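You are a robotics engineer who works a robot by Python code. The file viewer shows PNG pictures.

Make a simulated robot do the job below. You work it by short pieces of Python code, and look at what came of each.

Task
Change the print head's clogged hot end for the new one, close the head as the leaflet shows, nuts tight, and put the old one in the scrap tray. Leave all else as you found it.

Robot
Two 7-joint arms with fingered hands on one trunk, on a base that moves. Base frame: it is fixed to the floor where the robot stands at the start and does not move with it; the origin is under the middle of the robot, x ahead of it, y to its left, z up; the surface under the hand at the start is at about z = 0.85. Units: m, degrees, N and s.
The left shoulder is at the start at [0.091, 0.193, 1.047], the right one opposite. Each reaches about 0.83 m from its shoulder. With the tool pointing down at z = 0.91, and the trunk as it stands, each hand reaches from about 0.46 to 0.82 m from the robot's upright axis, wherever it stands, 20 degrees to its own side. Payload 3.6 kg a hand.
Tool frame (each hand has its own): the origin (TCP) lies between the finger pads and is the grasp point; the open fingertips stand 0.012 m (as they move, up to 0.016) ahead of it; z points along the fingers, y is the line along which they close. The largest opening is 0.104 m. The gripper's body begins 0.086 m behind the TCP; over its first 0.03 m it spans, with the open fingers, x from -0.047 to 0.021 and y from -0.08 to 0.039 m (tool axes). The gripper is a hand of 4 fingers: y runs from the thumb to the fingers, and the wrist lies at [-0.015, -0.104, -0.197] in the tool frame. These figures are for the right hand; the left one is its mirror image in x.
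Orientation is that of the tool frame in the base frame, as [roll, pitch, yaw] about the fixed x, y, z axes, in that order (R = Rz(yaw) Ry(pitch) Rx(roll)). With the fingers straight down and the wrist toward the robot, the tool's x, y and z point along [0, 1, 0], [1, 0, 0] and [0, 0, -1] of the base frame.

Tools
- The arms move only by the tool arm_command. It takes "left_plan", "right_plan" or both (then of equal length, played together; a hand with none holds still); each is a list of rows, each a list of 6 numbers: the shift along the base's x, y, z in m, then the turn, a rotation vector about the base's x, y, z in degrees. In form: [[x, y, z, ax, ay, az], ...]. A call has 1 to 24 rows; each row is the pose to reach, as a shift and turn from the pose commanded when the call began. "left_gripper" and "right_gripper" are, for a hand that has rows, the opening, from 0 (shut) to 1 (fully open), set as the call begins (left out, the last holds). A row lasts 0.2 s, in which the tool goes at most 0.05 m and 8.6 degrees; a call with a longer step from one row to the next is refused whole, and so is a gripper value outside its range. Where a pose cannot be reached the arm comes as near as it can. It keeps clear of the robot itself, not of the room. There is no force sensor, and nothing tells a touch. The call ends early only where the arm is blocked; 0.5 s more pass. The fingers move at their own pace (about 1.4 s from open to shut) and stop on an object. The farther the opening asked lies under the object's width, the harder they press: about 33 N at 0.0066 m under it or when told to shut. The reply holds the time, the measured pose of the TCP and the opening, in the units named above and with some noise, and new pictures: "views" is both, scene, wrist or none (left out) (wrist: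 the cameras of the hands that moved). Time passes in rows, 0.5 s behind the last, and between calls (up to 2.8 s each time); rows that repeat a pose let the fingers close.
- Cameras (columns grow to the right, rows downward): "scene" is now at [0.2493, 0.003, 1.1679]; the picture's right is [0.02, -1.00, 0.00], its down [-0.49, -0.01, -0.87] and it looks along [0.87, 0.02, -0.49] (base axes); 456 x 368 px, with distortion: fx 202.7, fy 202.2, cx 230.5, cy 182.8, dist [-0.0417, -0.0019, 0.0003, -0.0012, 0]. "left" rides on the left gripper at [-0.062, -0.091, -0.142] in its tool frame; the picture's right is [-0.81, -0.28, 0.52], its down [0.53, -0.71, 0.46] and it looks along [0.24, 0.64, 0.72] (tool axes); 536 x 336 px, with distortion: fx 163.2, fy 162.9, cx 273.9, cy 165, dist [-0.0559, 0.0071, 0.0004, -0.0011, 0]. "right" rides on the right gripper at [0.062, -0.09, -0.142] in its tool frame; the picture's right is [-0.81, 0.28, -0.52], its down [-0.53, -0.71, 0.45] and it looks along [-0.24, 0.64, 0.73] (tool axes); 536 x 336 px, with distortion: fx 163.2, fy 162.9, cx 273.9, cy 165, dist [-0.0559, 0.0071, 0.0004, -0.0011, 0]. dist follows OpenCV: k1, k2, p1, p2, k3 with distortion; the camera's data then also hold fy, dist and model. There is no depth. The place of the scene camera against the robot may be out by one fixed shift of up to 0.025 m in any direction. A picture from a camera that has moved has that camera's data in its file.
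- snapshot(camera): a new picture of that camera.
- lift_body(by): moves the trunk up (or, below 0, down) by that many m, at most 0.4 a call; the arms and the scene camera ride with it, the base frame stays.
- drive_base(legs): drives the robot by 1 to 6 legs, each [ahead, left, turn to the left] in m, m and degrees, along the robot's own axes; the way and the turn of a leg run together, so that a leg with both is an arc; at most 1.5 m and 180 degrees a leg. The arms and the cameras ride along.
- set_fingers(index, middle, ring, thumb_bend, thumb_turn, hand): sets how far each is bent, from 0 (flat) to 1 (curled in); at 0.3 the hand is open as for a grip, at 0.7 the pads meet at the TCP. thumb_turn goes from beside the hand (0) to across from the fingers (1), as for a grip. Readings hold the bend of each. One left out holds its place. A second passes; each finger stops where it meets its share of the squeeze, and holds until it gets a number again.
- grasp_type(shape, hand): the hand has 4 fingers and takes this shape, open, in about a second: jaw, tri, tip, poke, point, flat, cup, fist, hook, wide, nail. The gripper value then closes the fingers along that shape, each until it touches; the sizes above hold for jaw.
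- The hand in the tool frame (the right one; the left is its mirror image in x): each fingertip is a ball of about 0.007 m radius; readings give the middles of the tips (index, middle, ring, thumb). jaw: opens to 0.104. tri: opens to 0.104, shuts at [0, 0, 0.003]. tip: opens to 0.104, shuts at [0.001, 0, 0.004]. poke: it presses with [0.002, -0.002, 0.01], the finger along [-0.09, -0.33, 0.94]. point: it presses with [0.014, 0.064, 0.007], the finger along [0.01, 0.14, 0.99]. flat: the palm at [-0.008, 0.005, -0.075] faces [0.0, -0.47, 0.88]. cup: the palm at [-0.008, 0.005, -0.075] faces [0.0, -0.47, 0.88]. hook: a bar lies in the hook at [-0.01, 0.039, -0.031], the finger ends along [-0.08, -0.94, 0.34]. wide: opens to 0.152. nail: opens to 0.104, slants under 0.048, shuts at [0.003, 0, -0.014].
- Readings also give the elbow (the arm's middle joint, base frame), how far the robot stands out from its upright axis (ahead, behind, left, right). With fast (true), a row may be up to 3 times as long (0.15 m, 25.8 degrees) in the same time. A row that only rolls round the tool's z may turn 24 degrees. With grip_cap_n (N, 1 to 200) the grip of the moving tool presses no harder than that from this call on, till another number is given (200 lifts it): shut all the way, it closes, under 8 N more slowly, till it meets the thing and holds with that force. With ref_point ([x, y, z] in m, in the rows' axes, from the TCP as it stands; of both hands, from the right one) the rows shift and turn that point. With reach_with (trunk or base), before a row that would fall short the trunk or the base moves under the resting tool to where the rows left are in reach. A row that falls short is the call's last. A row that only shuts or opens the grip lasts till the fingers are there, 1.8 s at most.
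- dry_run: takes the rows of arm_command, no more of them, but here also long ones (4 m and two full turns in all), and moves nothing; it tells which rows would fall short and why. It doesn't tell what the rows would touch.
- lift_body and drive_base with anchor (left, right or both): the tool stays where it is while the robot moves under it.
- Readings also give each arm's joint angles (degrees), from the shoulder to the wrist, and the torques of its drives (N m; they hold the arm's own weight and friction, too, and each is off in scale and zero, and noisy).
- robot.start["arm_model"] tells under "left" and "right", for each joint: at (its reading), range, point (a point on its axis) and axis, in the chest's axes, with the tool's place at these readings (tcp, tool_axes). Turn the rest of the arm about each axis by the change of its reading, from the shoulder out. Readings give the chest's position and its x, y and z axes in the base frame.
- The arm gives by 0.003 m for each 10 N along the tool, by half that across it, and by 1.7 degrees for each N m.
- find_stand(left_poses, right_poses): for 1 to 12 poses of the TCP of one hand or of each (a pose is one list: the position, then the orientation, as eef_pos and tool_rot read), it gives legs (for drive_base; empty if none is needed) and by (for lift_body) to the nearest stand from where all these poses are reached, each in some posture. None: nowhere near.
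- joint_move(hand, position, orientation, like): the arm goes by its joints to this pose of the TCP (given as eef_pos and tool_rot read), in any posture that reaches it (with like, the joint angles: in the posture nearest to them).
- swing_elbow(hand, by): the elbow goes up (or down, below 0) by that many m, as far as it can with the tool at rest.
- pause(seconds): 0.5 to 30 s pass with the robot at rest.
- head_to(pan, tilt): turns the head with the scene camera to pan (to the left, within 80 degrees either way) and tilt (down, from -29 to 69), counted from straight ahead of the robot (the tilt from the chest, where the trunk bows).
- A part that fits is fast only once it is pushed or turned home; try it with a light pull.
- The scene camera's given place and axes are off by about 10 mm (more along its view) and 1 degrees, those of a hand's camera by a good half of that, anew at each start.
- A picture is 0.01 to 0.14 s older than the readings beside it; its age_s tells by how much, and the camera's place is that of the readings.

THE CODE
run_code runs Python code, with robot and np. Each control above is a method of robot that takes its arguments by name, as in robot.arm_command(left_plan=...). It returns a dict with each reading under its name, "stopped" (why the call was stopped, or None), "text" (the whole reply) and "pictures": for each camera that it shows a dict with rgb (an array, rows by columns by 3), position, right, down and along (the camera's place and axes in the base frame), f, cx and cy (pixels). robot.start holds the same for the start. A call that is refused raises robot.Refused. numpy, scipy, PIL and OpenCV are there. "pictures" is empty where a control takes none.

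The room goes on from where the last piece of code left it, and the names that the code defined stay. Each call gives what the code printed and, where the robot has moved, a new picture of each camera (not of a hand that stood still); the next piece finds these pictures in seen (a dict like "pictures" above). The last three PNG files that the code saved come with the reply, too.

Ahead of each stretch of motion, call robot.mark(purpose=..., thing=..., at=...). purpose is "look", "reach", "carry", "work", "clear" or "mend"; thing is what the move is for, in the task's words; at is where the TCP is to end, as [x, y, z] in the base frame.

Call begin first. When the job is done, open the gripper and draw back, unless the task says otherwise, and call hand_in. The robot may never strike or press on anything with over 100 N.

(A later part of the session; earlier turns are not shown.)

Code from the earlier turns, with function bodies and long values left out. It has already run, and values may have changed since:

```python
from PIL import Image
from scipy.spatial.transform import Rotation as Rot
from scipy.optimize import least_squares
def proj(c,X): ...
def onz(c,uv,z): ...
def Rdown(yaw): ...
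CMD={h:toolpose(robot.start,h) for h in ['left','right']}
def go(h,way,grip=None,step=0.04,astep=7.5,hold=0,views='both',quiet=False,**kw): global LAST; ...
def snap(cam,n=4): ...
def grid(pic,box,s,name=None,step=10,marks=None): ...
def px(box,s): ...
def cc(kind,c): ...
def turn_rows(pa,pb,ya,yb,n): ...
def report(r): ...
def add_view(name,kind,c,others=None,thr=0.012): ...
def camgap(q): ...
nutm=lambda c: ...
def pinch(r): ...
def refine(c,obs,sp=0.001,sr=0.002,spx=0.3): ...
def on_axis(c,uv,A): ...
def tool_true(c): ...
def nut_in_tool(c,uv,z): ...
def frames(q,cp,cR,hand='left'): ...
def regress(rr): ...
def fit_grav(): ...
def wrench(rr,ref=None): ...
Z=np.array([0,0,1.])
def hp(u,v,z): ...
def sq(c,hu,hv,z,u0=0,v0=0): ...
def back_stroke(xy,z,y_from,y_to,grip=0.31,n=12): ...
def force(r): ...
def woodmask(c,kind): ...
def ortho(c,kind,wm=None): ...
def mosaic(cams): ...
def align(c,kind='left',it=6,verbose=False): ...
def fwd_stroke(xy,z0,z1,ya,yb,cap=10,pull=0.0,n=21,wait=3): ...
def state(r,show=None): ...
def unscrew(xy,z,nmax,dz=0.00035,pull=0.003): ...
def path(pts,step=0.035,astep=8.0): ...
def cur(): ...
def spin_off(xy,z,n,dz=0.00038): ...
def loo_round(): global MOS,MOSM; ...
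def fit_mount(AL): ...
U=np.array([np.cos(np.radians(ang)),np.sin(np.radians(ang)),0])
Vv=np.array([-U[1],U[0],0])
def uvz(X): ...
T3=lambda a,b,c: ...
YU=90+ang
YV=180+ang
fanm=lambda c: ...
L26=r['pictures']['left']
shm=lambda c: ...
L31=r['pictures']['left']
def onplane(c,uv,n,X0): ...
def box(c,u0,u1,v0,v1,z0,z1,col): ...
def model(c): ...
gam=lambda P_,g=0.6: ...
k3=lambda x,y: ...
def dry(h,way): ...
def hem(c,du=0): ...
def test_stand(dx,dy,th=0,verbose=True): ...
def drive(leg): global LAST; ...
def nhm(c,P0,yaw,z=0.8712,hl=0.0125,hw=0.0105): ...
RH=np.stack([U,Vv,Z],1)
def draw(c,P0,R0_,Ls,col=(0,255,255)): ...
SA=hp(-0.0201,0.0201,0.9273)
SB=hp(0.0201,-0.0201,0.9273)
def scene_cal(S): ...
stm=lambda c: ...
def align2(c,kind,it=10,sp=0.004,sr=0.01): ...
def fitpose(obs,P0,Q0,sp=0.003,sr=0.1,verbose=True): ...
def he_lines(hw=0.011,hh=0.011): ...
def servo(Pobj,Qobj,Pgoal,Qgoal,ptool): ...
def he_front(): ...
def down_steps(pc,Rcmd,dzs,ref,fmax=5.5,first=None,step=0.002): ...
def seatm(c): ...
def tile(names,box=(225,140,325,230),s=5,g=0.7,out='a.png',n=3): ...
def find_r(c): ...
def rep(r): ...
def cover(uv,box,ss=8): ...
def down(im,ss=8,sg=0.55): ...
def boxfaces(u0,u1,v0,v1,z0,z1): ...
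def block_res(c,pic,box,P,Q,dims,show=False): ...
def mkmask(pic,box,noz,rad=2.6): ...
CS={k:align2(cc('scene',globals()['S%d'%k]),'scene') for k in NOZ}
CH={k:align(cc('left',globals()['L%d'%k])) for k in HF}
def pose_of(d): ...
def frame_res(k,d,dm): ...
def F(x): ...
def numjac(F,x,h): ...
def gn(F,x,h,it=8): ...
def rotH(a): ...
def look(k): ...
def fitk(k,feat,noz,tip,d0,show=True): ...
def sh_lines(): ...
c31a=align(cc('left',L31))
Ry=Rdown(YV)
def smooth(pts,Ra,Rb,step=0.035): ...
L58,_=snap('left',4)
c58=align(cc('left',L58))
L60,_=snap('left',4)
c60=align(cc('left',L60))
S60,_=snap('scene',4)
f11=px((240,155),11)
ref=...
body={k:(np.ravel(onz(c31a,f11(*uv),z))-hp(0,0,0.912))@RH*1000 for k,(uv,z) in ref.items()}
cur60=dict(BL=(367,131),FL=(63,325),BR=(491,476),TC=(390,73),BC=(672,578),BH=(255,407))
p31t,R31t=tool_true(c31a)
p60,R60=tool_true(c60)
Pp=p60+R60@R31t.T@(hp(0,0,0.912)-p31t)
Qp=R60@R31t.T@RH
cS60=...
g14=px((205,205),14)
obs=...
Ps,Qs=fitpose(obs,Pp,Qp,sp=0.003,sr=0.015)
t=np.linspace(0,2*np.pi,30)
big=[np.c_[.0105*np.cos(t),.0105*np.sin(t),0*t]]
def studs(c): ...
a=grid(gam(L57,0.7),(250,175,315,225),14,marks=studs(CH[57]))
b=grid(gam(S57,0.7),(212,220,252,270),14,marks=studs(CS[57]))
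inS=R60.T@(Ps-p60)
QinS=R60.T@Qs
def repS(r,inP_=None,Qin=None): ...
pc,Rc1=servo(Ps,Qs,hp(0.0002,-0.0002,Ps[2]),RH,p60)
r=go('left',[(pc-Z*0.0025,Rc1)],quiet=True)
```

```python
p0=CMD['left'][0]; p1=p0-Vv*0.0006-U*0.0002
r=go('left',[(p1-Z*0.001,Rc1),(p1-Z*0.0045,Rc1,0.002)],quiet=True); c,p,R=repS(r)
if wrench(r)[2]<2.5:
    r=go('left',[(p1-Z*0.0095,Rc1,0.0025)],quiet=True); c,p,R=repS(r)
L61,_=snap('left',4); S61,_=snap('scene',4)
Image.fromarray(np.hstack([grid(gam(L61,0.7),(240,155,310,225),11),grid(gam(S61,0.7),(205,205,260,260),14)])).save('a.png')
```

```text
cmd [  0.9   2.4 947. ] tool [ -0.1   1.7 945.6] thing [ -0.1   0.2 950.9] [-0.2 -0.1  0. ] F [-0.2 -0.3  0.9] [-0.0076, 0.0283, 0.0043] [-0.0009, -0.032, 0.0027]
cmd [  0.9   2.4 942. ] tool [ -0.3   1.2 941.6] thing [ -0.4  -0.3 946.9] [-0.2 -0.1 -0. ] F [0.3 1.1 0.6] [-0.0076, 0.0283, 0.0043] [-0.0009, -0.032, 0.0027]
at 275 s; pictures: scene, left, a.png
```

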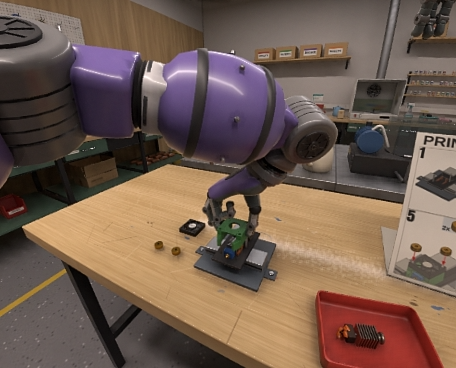

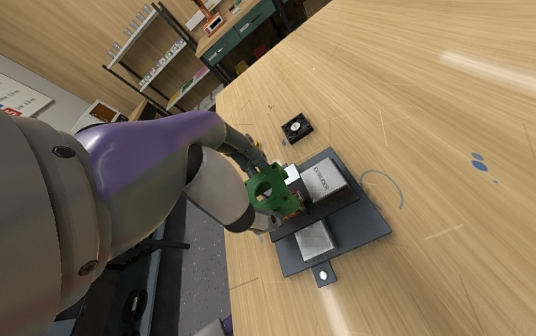

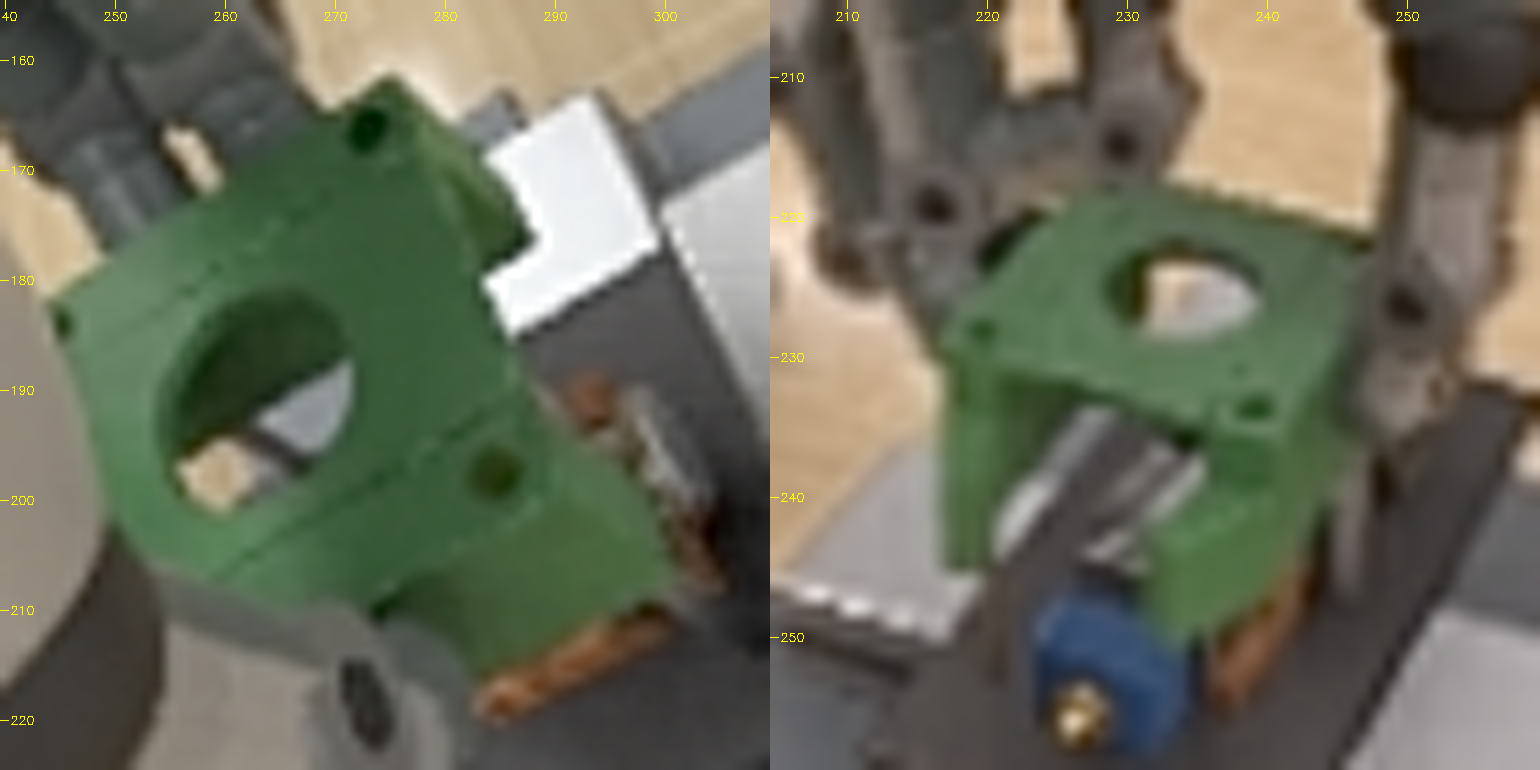

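```python
p1=CMD['left'][0]+U*0.0003
r=go('left',[(p1-Z*0.018,Rc1,0.005)],quiet=True); c,p,R=repS(r)
if wrench(r)[2]<3:
    r=go('left',[(p1-Z*0.033,Rc1,0.004)],quiet=True); c,p,R=repS(r)
if wrench(r)[2]<3:
    r=go('left',[(p1-Z*0.0372,Rc1,0.0015)],quiet=True); c,p,R=repS(r)
L62,_=snap('left',4); S62,_=snap('scene',4)
Image.fromarray(np.hstack([grid(gam(L62,0.7),(240,155,310,225),11),grid(gam(L31,0.7),(240,155,310,225),11)])).save('a.png')
grid(gam(S62,0.7),(205,215,260,270),14,'b.png')
```

```text
cmd [  1.2   2.4 924. ] tool [  0.1   1.2 923.1] thing [  0.1  -0.4 928.4] [-0.2 -0.  -0. ] F [-0.4  0.8  0.1] [-0.0076, 0.0283, 0.0043] [-0.0009, -0.032, 0.0027]
cmd [  1.2   2.4 909. ] tool [  0.3   1.3 907.5] thing [  0.3  -0.2 912.8] [-0.2 -0.1  0. ] F [-0.5  0.1  0.8] [-0.0076, 0.0283, 0.0043] [-0.0009, -0.032, 0.0027]
cmd [  1.2   2.4 904.8] tool [  0.6   1.1 904.9] thing [  0.6  -0.5 910.2] [-0.2 -0.1 -0. ] F [-0.4  0.8  2. ] [-0.0076, 0.0283, 0.0043] [0.0, -0.0317, 0.003]
at 278 s; pictures: scene, left, a.png, b.png
```

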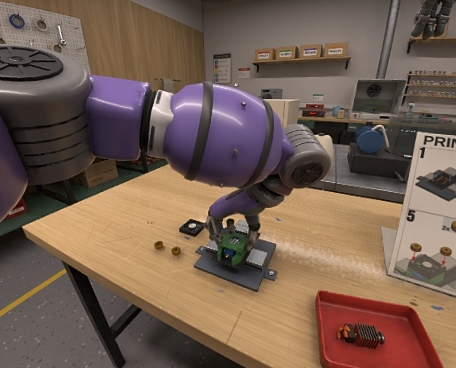

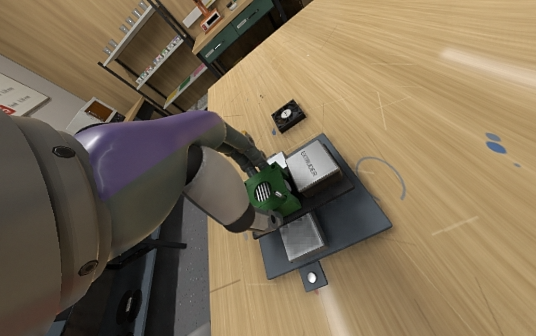

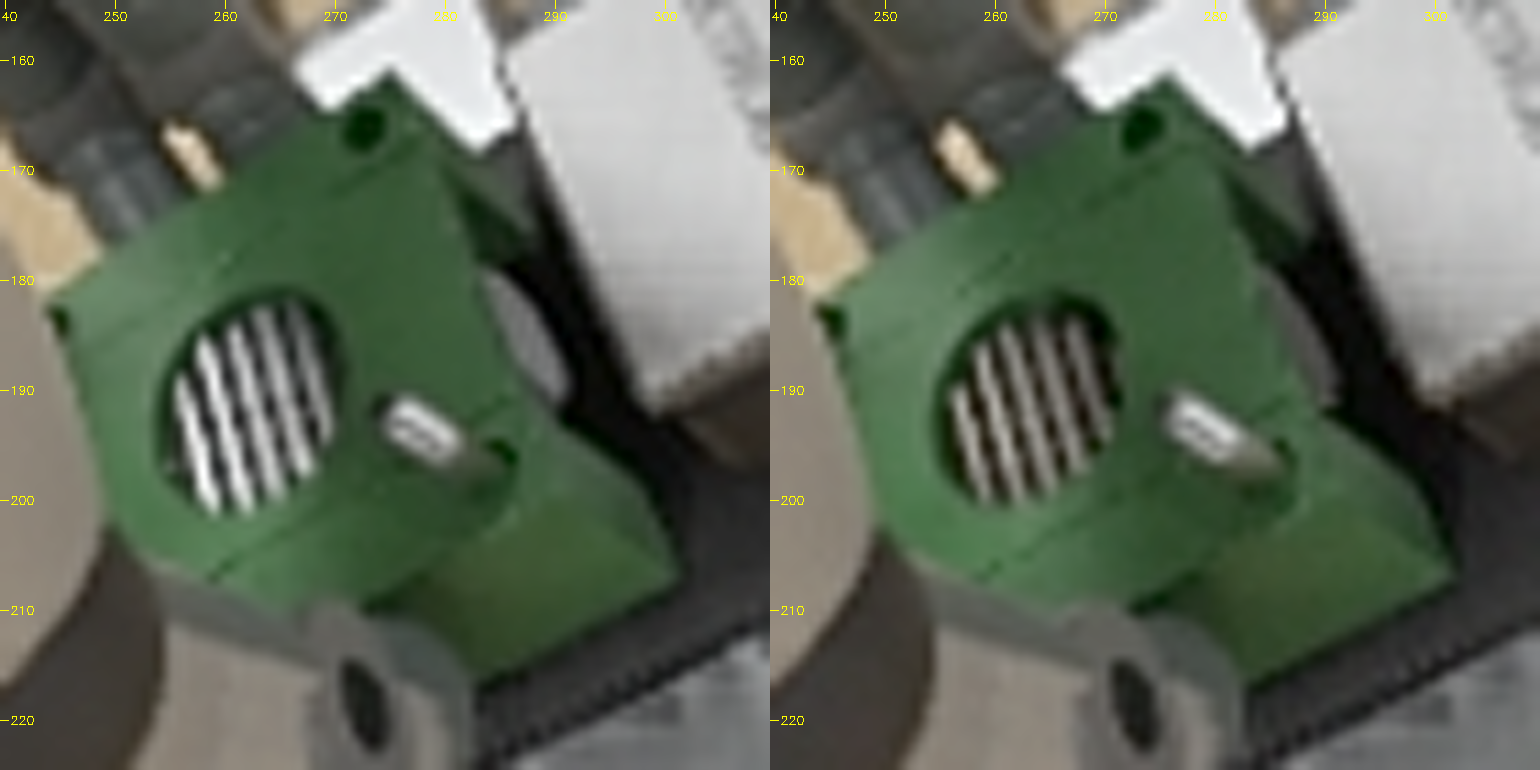

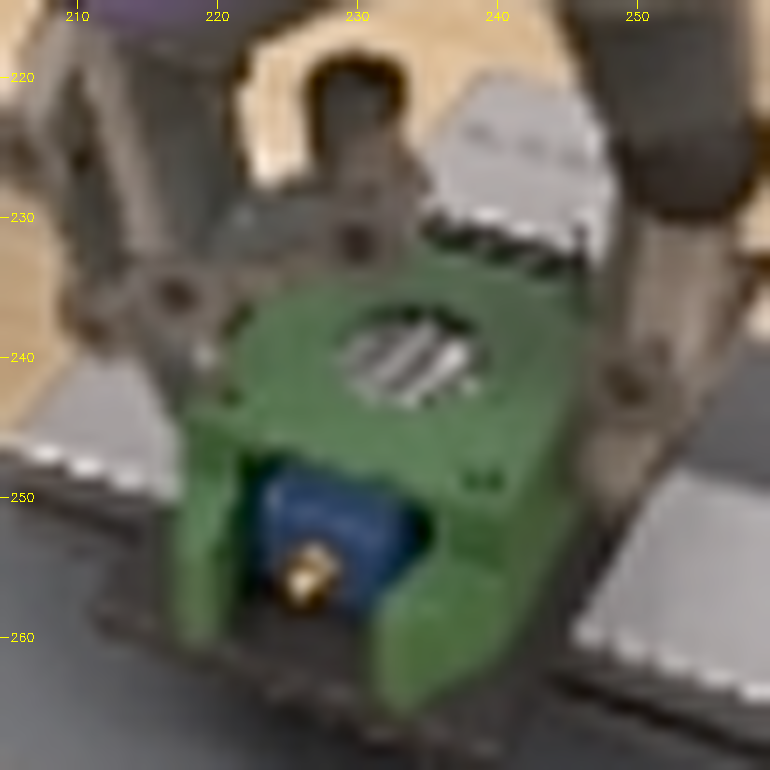

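```python
p0=CMD['left'][0]
r=go('left',[(p0-Z*0.0014,Rc1)],quiet=True); c,p,R=repS(r)
robot.mark(purpose='clear',thing='green shroud',at=[float(t) for t in p0+Z*0.045])
r=go('left',[(p0,Rc1),(p0,Rc1),(p0+Z*0.001,Rc1),(p0+Z*0.015,Rc1),(p0+Z*0.045,Ry)],grip=0.62,quiet=True); rep(r)
L63,_=snap('left',4); c63=align(cc('left',L63))
a=grid(gam(L63,0.7),(250,165,325,240),11,marks=draw(c63,hp(0,0,0.911),RH,sh_lines())+studs(c63))
def fan_lines():
    t=np.linspace(0,2*np.pi,20); Ls=[np.array([[-.025,-.025,0],[.025,-.025,0],[.025,.025,0],[-.025,.025,0],[-.025,-.025,0]])]
    for a in (-1,1):
        for b in (-1,1): Ls.append(np.c_[a*.0201+.0025*np.cos(t),b*.0201+.0025*np.sin(t),0*t])
    Ls.append(np.c_[.009*np.cos(t),.009*np.sin(t),0*t]); return Ls
b=grid(gam(L58,0.7),(315,250,410,336),9,marks=draw(c58,hp(0.060,0.1505,0.8604),RH,fan_lines()))
Image.fromarray(a).save('a.png'); Image.fromarray(b).save('b.png')
```

```text
cmd [  1.2   2.4 903.4] tool [  0.6   1.1 904.8] thing [  0.5  -0.5 910.1] [-0.2 -0.1 -0. ] F [-0.6 -0.   5.5] [-0.0076, 0.0283, 0.0043] [0.0, -0.0317, 0.003]
cmd [  1.2   2.4 949.8] tool [  0.6   0.  949.6] idx [  9.3  38.8 945.5] th [  1.3 -41.5 947. ] mid [  5.3  -1.3 946.3] F [-0.3 -0.5  1. ] w 0.0657
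at 280 s; pictures: scene, left, a.png, b.png
```

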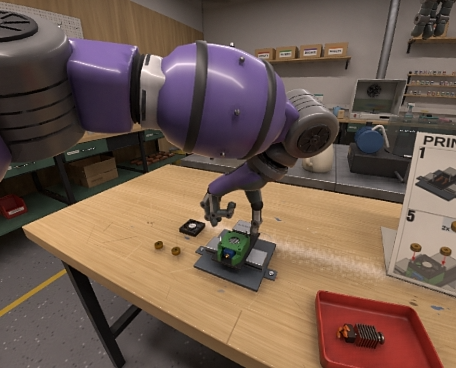

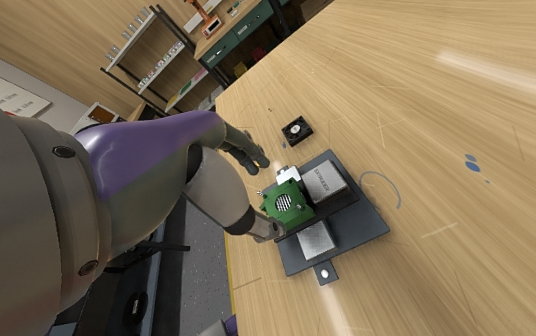

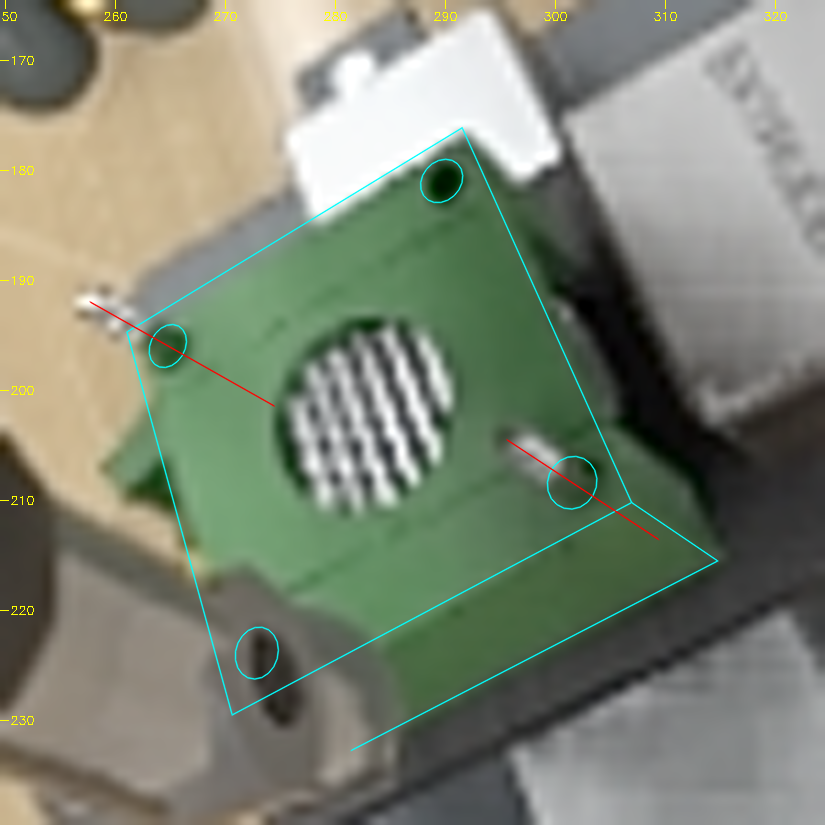

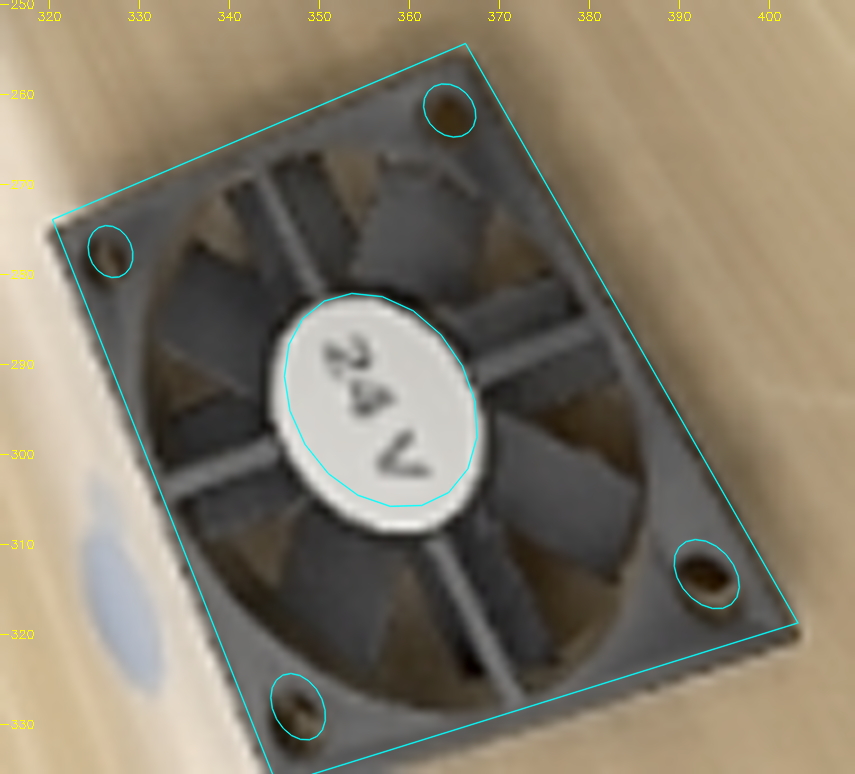

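```python
gF=hp(0.0610,0.1510,0.8625)
robot.mark(purpose='reach',thing='fan',at=[float(t) for t in gF])
p0=CMD['left'][0]
way=path([(p0,YV),(hp(0.020,0.06,0.952),130),(hp(0.050,0.135,0.93),90),(gF+Z*0.028,YU),(gF+Z*0.018,YU)])
r=go('left',way,astep=8.6,quiet=True); c,p,R=rep(r); print(r['left_fingertips'])
L64,_=snap('left',4); c64=align(cc('left',L64))
grid(gam(L64,0.7),(235,150,320,235),11,'a.png',marks=draw(c64,hp(0.0598,0.1497,0.8604),RH,fan_lines()))
```

```text
cmd [ 61.  151.  880.5] tool [ 59.7 149.3 879.3] idx [ 98.5 140.7 875. ] th [ 19.7 149.7 876.7] mid [ 59.1 145.2 875.8] F [-0.4 -0.  -0.1] w 0.0653
[[-0.0086, 0.0388, 0.0041], [0.008, 0.0389, 0.0041], [0.0247, -0.0067, -0.0558], [0.0004, -0.04, 0.0029]]
at 283 s; pictures: scene, left, a.png
```

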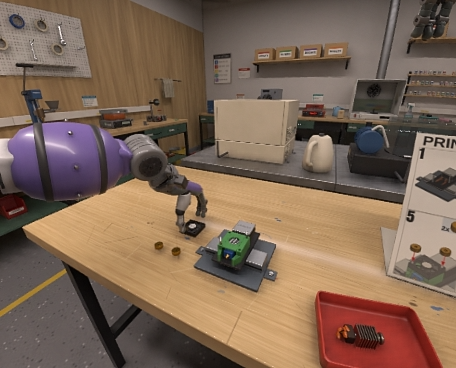

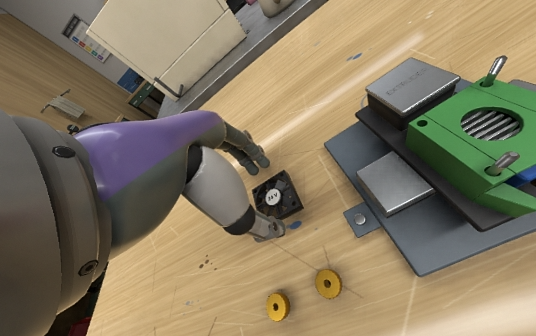

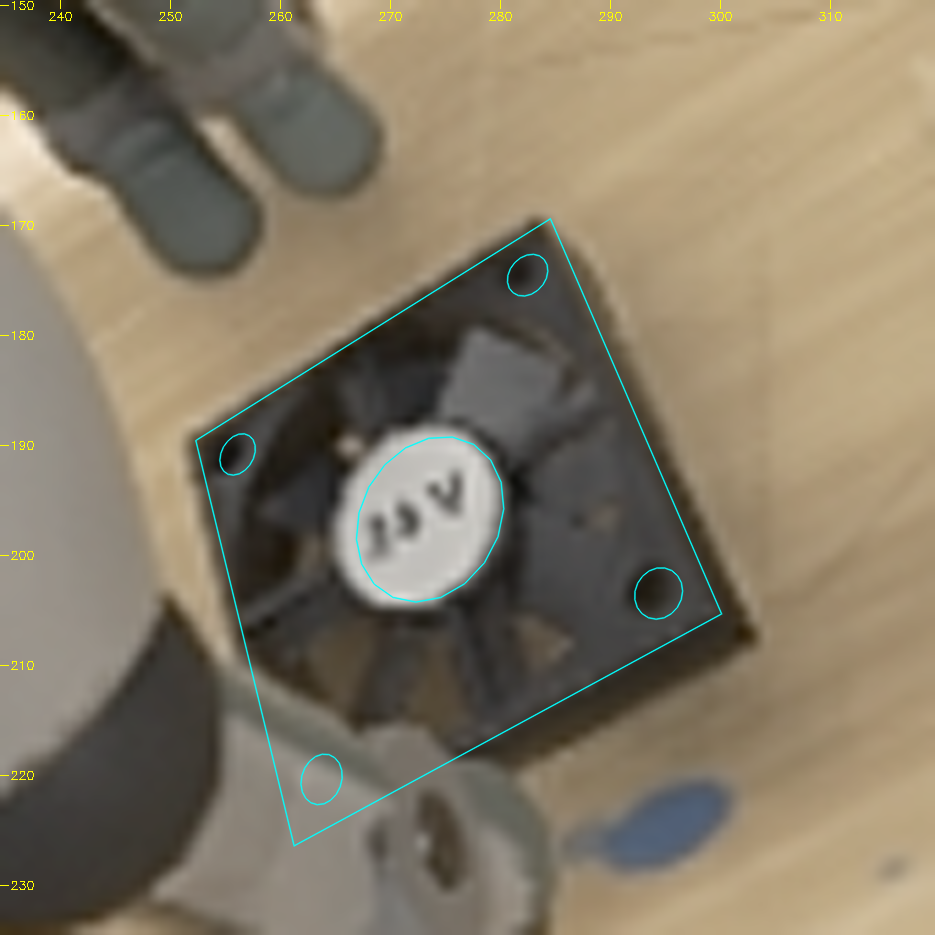

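```python
Ru=Rdown(YU); pg=hp(0.0617,0.1517,0.8632)
r=go('left',[(pg+Z*0.005,Ru),(pg,Ru)],quiet=True); c,p,R=rep(r)
if abs(uvz(p)[2]-862.3)<1.0:
    r=go('left',[(pg,Ru)],grip=0.0,grip_cap_n=10,quiet=True); c,p,R=rep(r); print(r['left_fingertips'])
L65,_=snap('left',4); c65=align(cc('left',L65))
Image.fromarray(np.hstack([grid(gam(k,0.6),(235,155,305,225),11) for k in (L65,L26)])).save('a.png')
```

```text
cmd [ 61.7 151.7 863.2] tool [ 61.  150.7 862.2] idx [ 99.8 142.1 857.9] th [ 21.  151.1 859.5] mid [ 60.4 146.6 858.7] F [-0.3 -0.1 -0. ] w 0.0653
cmd [ 61.7 151.7 863.2] tool [ 61.1 150.7 862.5] idx [ 88.1 141.4 858.2] th [ 26.7 151.3 860. ] mid [ 57.4 146.3 859.1] F [-0.5 -0.2  0.3] w 0.0457
[[-0.0093, 0.027, 0.0041], [0.0081, 0.0278, 0.0043], [0.0247, -0.0067, -0.0558], [0.0006, -0.0344, 0.0027]]
at 285 s; pictures: scene, left, a.png
```

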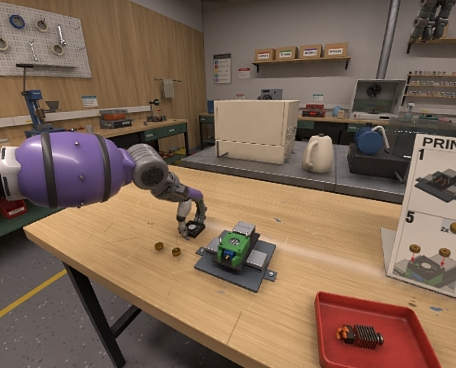

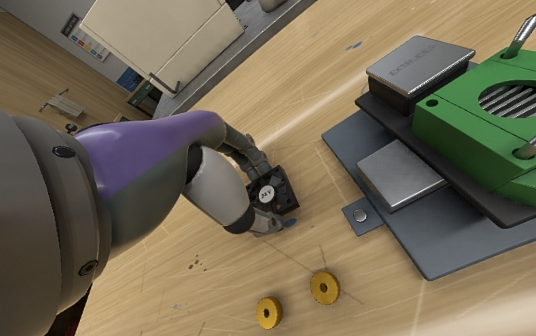

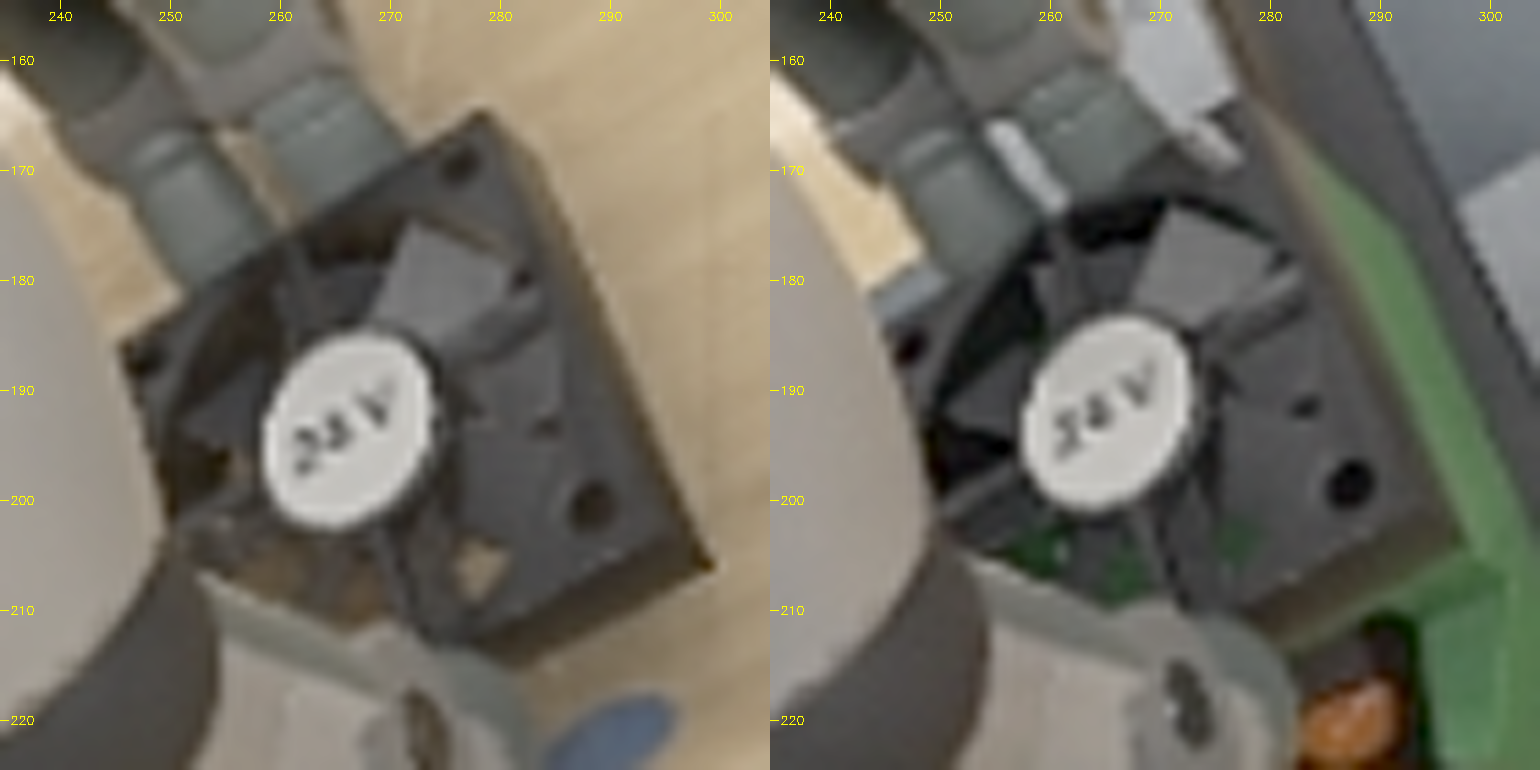

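```python
robot.mark(purpose='carry',thing='fan',at=[float(t) for t in hp(0.003,0.0,0.922)])
p0=CMD['left'][0]
way=smooth([p0,p0+Z*0.025,hp(0.05,0.12,0.93),hp(0.024,0.055,0.952),hp(0.0045,0.004,0.952),hp(0.004,0.0015,0.944)],Ru,Ru)
r=go('left',way,quiet=True); c,p,R=rep(r); print(r['left_fingertips'])
def look2(k):
    globals()['L%d'%k]=snap('left',4)[0]; globals()['S%d'%k]=snap('scene',4)[0]
    CH[k]=align(cc('left',globals()['L%d'%k])); c=cc('scene',globals()['S%d'%k])
    for i in range(3): c=align(c,'scene',it=5)
    CS[k]=c
look2(66)
Image.fromarray(np.hstack([grid(gam(L66,0.6),(235,155,305,225),11),grid(gam(S66,0.6),(205,205,260,260),14)])).save('a.png')
```

```text
cmd [  4.    1.5 944. ] tool [  3.2  -0.8 942.8] idx [ 30.9  -8.5 937.9] th [-30.5  -0.9 940. ] mid [  0.2  -4.7 938.9] F [-0.5  0.   0. ] w 0.0432
[[-0.0077, 0.0277, 0.0048], [0.0095, 0.0264, 0.0037], [0.0254, -0.0048, -0.0653], [0.0, -0.0337, 0.003]]
at 287 s; pictures: scene, left, a.png
```

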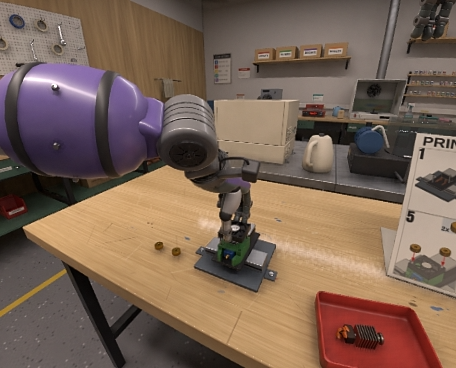

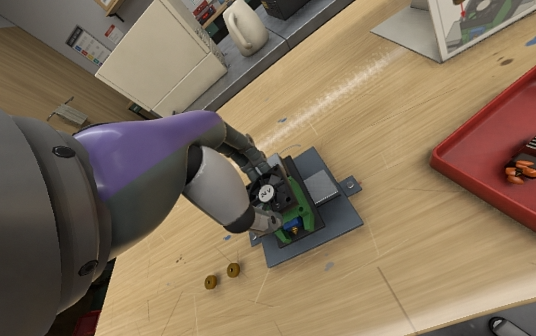

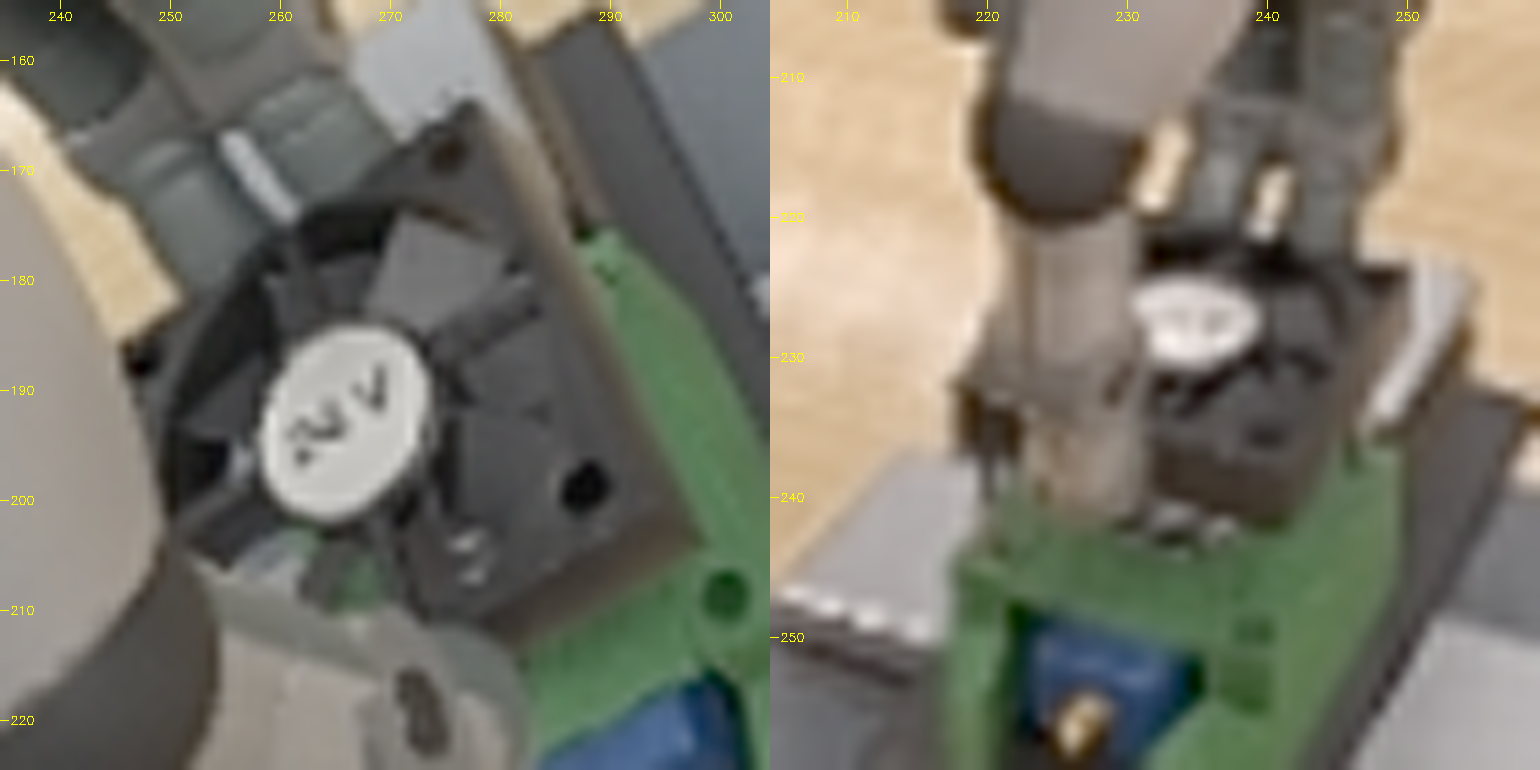

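```python
def blob(pic,uv,rad,dark=True,pw=1.0):
    g=pic['rgb'].astype(float).mean(2); yy,xx=np.mgrid[:g.shape[0],:g.shape[1]]; uv=np.array(uv,float)
    for i in range(4):
        d=np.hypot(xx-uv[0],yy-uv[1]); ring=(d>rad)&(d<rad+1.2); m=d<=rad; bg=np.median(g[ring])
        w=np.clip((bg-g) if dark else (g-bg),0,None)*m; w=np.clip(w-0.25*w.max(),0,0.5*w.max())
        uv=np.array([(w*xx).sum(),(w*yy).sum()])/w.sum()
    return uv
h11=px((235,155),11)
F66=dict(BR=blob(L66,h11(449,157),2.8),FR=blob(L66,h11(586,487),3.2),BL=blob(L66,h11(141,361),2.0),C=blob(L66,h11(345,422),10.5,False))
F26=dict(FR=blob(L26,h11(580,483),3.2),BL=blob(L26,h11(138,346),2.0),C=blob(L26,h11(337,413),10.5,False))
print(F66,F26)
BF=dict(BR=(20.1,-20.1,0),FR=(-20.1,-20.1,0),BL=(20.1,20.1,0),C=(0,0,0.3))
c26a=align(cc('left',L26)); p26t,R26t=tool_true(c26a); print('tool26',uvz(p26t))
print('seated fit'); P26,Q26=fitpose([(c26a,BF[k],F26[k],0.25) for k in F26],hp(0,0,0.921),RH,sp=0.003,sr=0.005)
p66,R66=tool_true(CH[66])
obs=[(CH[66],BF[k],F66[k],0.25) for k in F66]
Pf,Qf=fitpose(obs,hp(0,-0.001,0.941),RH,sp=0.003,sr=0.02)
obs+=[(CS[66],(0,0,0.3),g14(424,320),0.3),(CS[66],(-20.1,-20.1,0),g14(495,435),0.3),(CS[66],(25,-25,0),g14(640,270),0.5),(CS[66],(-25,25,0),g14(180,385),0.5)]
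Pf,Qf=fitpose(obs,hp(0,-0.001,0.941),RH,sp=0.003,sr=0.02)
for nm,X in dict(A=(-20.1,20.1,-10),B=(20.1,-20.1,-10)).items(): print(nm,uvz(Pf+Qf@np.array(X)/1000))
Image.fromarray(np.hstack([grid(gam(L66,0.6),(235,155,305,225),11,marks=draw(CH[66],Pf,Qf,fan_lines())),grid(gam(S66,0.6),(205,205,260,260),14,marks=draw(CS[66],Pf,Qf,fan_lines())+studs(CS[66]))])).save('a.png')
```

```text
{'BR': array([275.1813, 168.435 ]), 'FR': array([287.7769, 198.9776]), 'BL': array([247.731 , 187.3364]), 'C': array([265.7777, 192.7727])} {'FR': array([287.416 , 198.7196]), 'BL': array([247.4514, 186.1007]), 'C': array([265.2261, 192.0162])}
tool26 [  0.6  -0.2 922.7]
seated fit
centre [ -0.7  -0.5 922.5] rot about u,v,z [ 0. -0.  0.] sd [0.9 0.3 1.1 0.3 0.3 0.2] res [-0.2  0.3  0.2  0.5  0.1 -0.8]
centre [  1.1  -1.2 942.4] rot about u,v,z [-1.2 -0.1  1.2] sd [0.9 0.2 1.2 0.7 0.8 0.3] res [ 0.2  0.7  0.4  0.4  0.1 -0.1 -0.7 -1. ]
centre [  0.6  -1.5 943.1] rot about u,v,z [-1.5  0.3  1.2] sd [0.6 0.2 0.7 0.6 0.6 0.3] res [ 0.3  0.3  0.3  0.3  0.1  0.1 -0.8 -1.  -1.3  0.2  0.4  1.   0.7 -0.3
 -0.1 -0.6]
A [-20.   17.9 932.7]
B [ 21.  -21.4 933.6]
at 287 s; pictures: a.png
```

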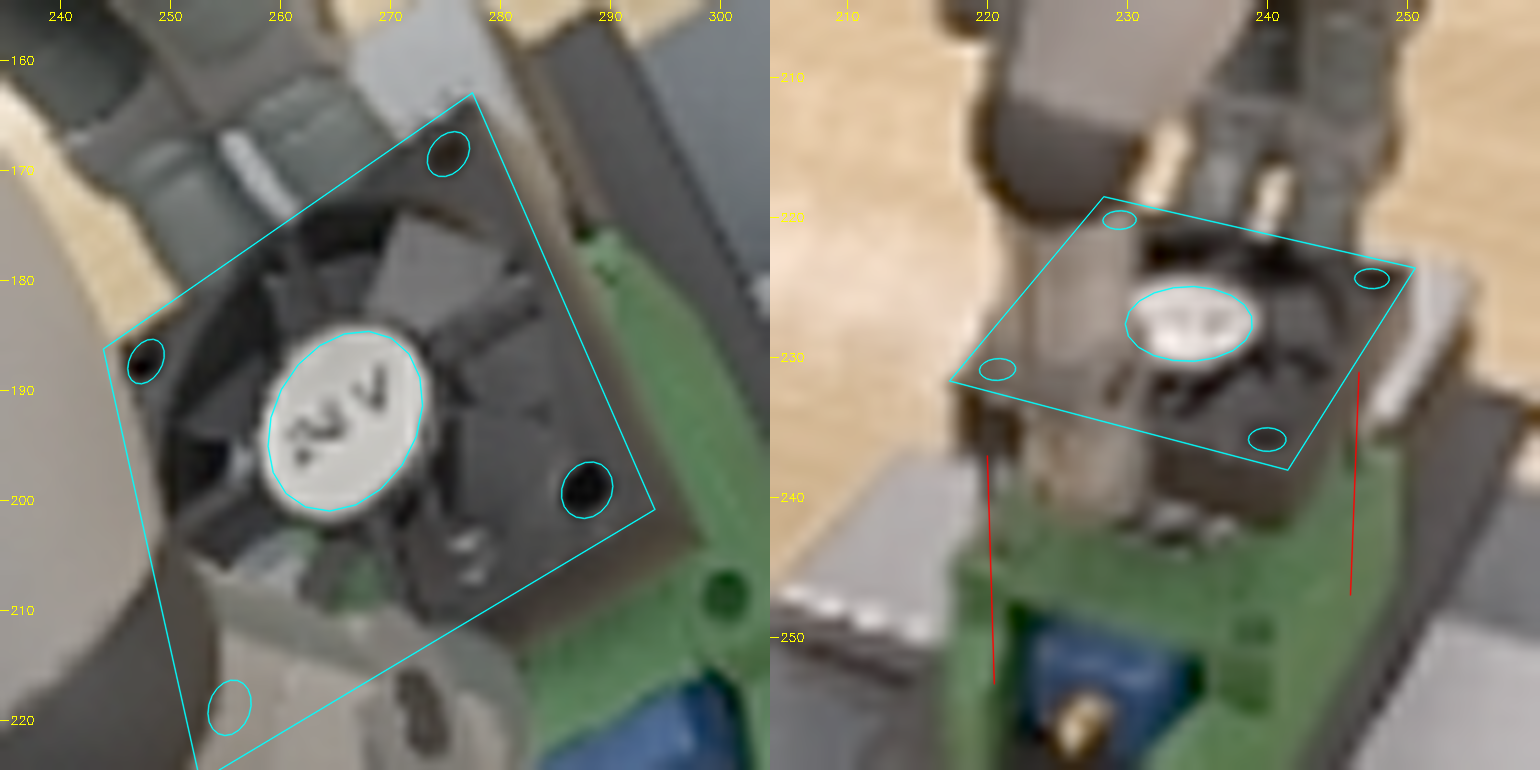

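```python
f58=px((315,250),9); f64=px((235,150),11)
C58=blob(L58,f58(378,412),15.5,False); C64=blob(L64,f64(418,516),10,False)
o=[(c58,(0,0,0.3),C58,0.25),(c64,(0,0,0.3),C64,0.25),(c58,(20.1,20.1,0),f58(451,115),0.5),(c58,(20.1,-20.1,0),f58(707,583),0.6),(c58,(-20.1,20.1,0),f58(108,260),0.5),(c58,(-20.1,-20.1,0),f58(297,725),0.6),
   (c64,(20.1,-20.1,0),f64(522,274),0.4),(c64,(-20.1,-20.1,0),f64(652,592),0.4),(c64,(20.1,20.1,0),f64(233,457),0.4)]
Pb,Qb=fitpose(o,hp(0.06,0.15,0.8604),RH,sp=0.005,sr=0.02)
F65=dict(BR=blob(L65,h11(458,165),2.8),FR=blob(L65,h11(591,505),3.2),BL=blob(L65,h11(146,362),2.0),C=blob(L65,h11(348,431),10.5,False))
def fit_z(obs,P0,zs,sr=0.02):
    def f(d):
        Q=RH@Rot.from_rotvec(d[3:]).as_matrix(); Pp=P0+d[:3]
        return np.r_[d[2]/zs,d[3:]/sr,np.concatenate([(proj(c,(Pp+Q@(np.array(X)/1000))[None]).ravel()-np.array(uv))/sg for c,X,uv,sg in obs])]
    s=least_squares(f,np.zeros(6),x_scale=[.001]*3+[.02]*3); Q=RH@Rot.from_rotvec(s.x[3:]).as_matrix()
    print('centre',uvz(P0+s.x[:3]),np.degrees(s.x[3:]).round(1),'res',s.fun.round(1)); return P0+s.x[:3],Q
p65,R65=tool_true(c65); print(uvz(p65))
P65,Q65=fit_z([(c65,BF[k],F65[k],0.25) for k in F65],Pb,0.0003,0.01)
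dz=P65[2]-p65[2]; print(dz)
Pf2,Qf2=fit_z(obs,hp(0,0,p66[2]+dz),0.0005)
fit_z([(c26a,BF[k],F26[k],0.25) for k in F26],hp(0,0,p26t[2]+dz+0.0005),0.0004,0.005)
```

```text
centre [ 59.5 149.6 861.7] rot about u,v,z [-0.1  0.6  0.2] sd [0.1 0.1 0.3 0.8 0.8 0.3] res [-0.7 -2.1  1.4 -0.9 -0.8  1.1  0.2  1.  -0.5  0.7 -0.3 -0.1  0.1 -0.5
  0.2 -0.6 -0.3 -0.9]
[ 61.1 150.7 862.5]
centre [ 57.9 150.4 861.8] [ 0.1 -0.2  0.2] res [ 0.1  0.2 -0.4  0.3  0.3  0.  -0.   0.3  0.5  0.5 -0.6 -0.8]
-0.0007209720551381027
centre [  1.1  -1.2 942.4] [-1.4  0.1  1.2] res [ 0.7 -1.2  0.1  1.1  0.1  0.5  0.1  0.   0.3 -0.1 -0.8 -1.1 -1.4  0.6
  0.3  1.4  0.6 -0.1 -0.1 -0.4]
centre [ -0.6  -0.5 922.5] [ 0. -0.  0.] res [ 0.1  0.1 -0.1  0.  -0.2  0.3  0.2  0.6  0.1 -0.8]
at 287 s; pictures: none, as the robot has not moved
```

```python
inS=R66.T@(Pf2-p66); QinS=R66.T@Qf2
pc,Rc1=servo(Pf2,Qf2,hp(-0.0002,-0.0003,Pf2[2]),rotH([-0.3,0,0])@RH,p66)
r=go('left',[(pc-Z*0.0022,Rc1)],quiet=True); c,p,R=repS(r)
```

```text
cmd [  2.7   2.4 941.8] tool [  1.6   0.2 940.8] thing [ -0.6  -0.1 940.4] [-0.3 -0.2 -0.1] F [-0.5  0.  -0.3] [-0.0095, 0.0282, 0.0041] [0.0, -0.0337, 0.003]
at 288 s; pictures: scene
```

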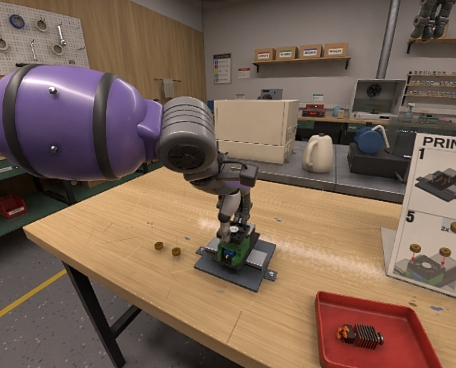

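```python
look2(67)
F67={k:blob(L67,F66[k],dict(BR=2.8,FR=3.2,BL=2.0,C=10.5)[k],k!='C') for k in F66}
print({k:(F67[k]-F66[k]).round(2) for k in F66})
p67,R67=tool_true(CH[67])
Pf3,Qf3=fit_z([(CH[67],BF[k],F67[k],0.25) for k in F67],hp(0,0,p67[2]-0.0004),0.0004)
Image.fromarray(np.hstack([grid(gam(L67,0.6),(235,155,305,225),11,marks=draw(CH[67],Pf3,Qf3,fan_lines())),grid(gam(S67,0.6),(205,205,260,260),14,marks=draw(CS[67],Pf3,Qf3,fan_lines())+studs(CS[67]))])).save('a.png')
```

```text
{'BR': array([0.2 , 0.43]), 'FR': array([-0.16,  0.68]), 'BL': array([-0.02, -0.19]), 'C': array([-0.09,  0.12])}
centre [ -0.8   0.1 940.3] [-0.  -0.4 -0.7] res [-0.  -0.  -0.3 -0.6  0.1  0.1  0.3  0.   0.2  0.5 -0.7 -0.5]
at 288 s; pictures: a.png
```

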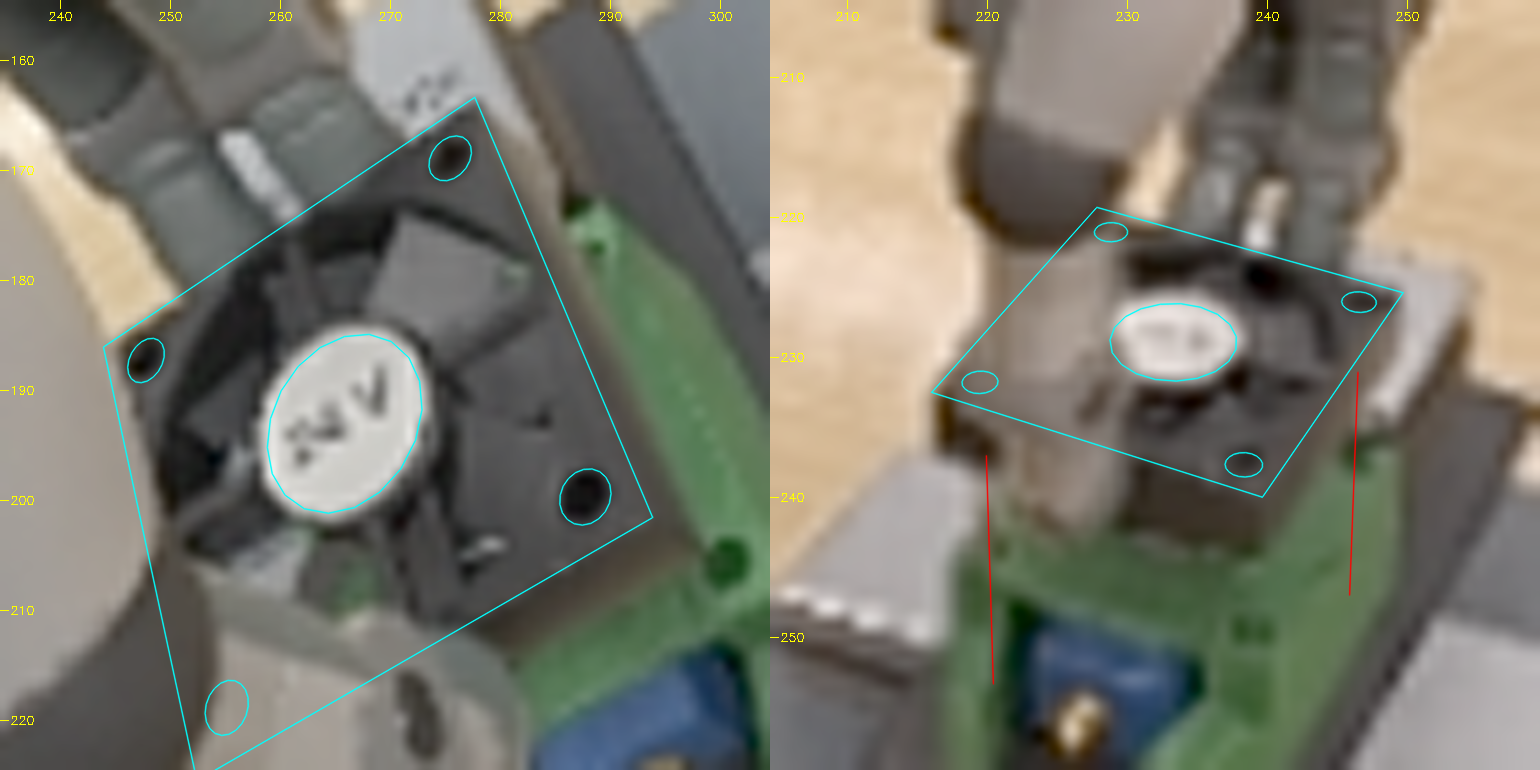

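```python
inS=R67.T@(Pf3-p67); QinS=R67.T@Qf3
p1=CMD['left'][0]+U*0.0005-Vv*0.0002; Rc1=rotH([0,0,0.4])@CMD['left'][1]
r=go('left',[(p1-Z*0.0008,Rc1),(p1-Z*0.0048,Rc1,0.002)],quiet=True); c,p,R=repS(r)
if wrench(r)[2]<2.0:
    r=go('left',[(p1-Z*0.0098,Rc1,0.0025)],quiet=True); c,p,R=repS(r)
look2(68)
Image.fromarray(np.hstack([grid(gam(L68,0.6),(235,155,305,225),11),grid(gam(S68,0.6),(205,205,260,260),14)])).save('a.png')
```

```text
cmd [  3.2   2.2 937. ] tool [  2.1  -0.3 936.7] thing [ -0.3  -0.5 936.3] [ 0.  -0.4 -0.2] F [ 0.2  0.2 -0.4] [-0.0096, 0.0267, 0.0038] [0.0, -0.0337, 0.003]
cmd [  3.2   2.2 932. ] tool [  2.1  -0.1 931.2] thing [ -0.3  -0.2 930.8] [-0.  -0.4 -0.2] F [-0.6  0.4 -0.3] [-0.0096, 0.0267, 0.0038] [-0.0013, -0.033, 0.0032]
at 290 s; pictures: scene, left, a.png
```

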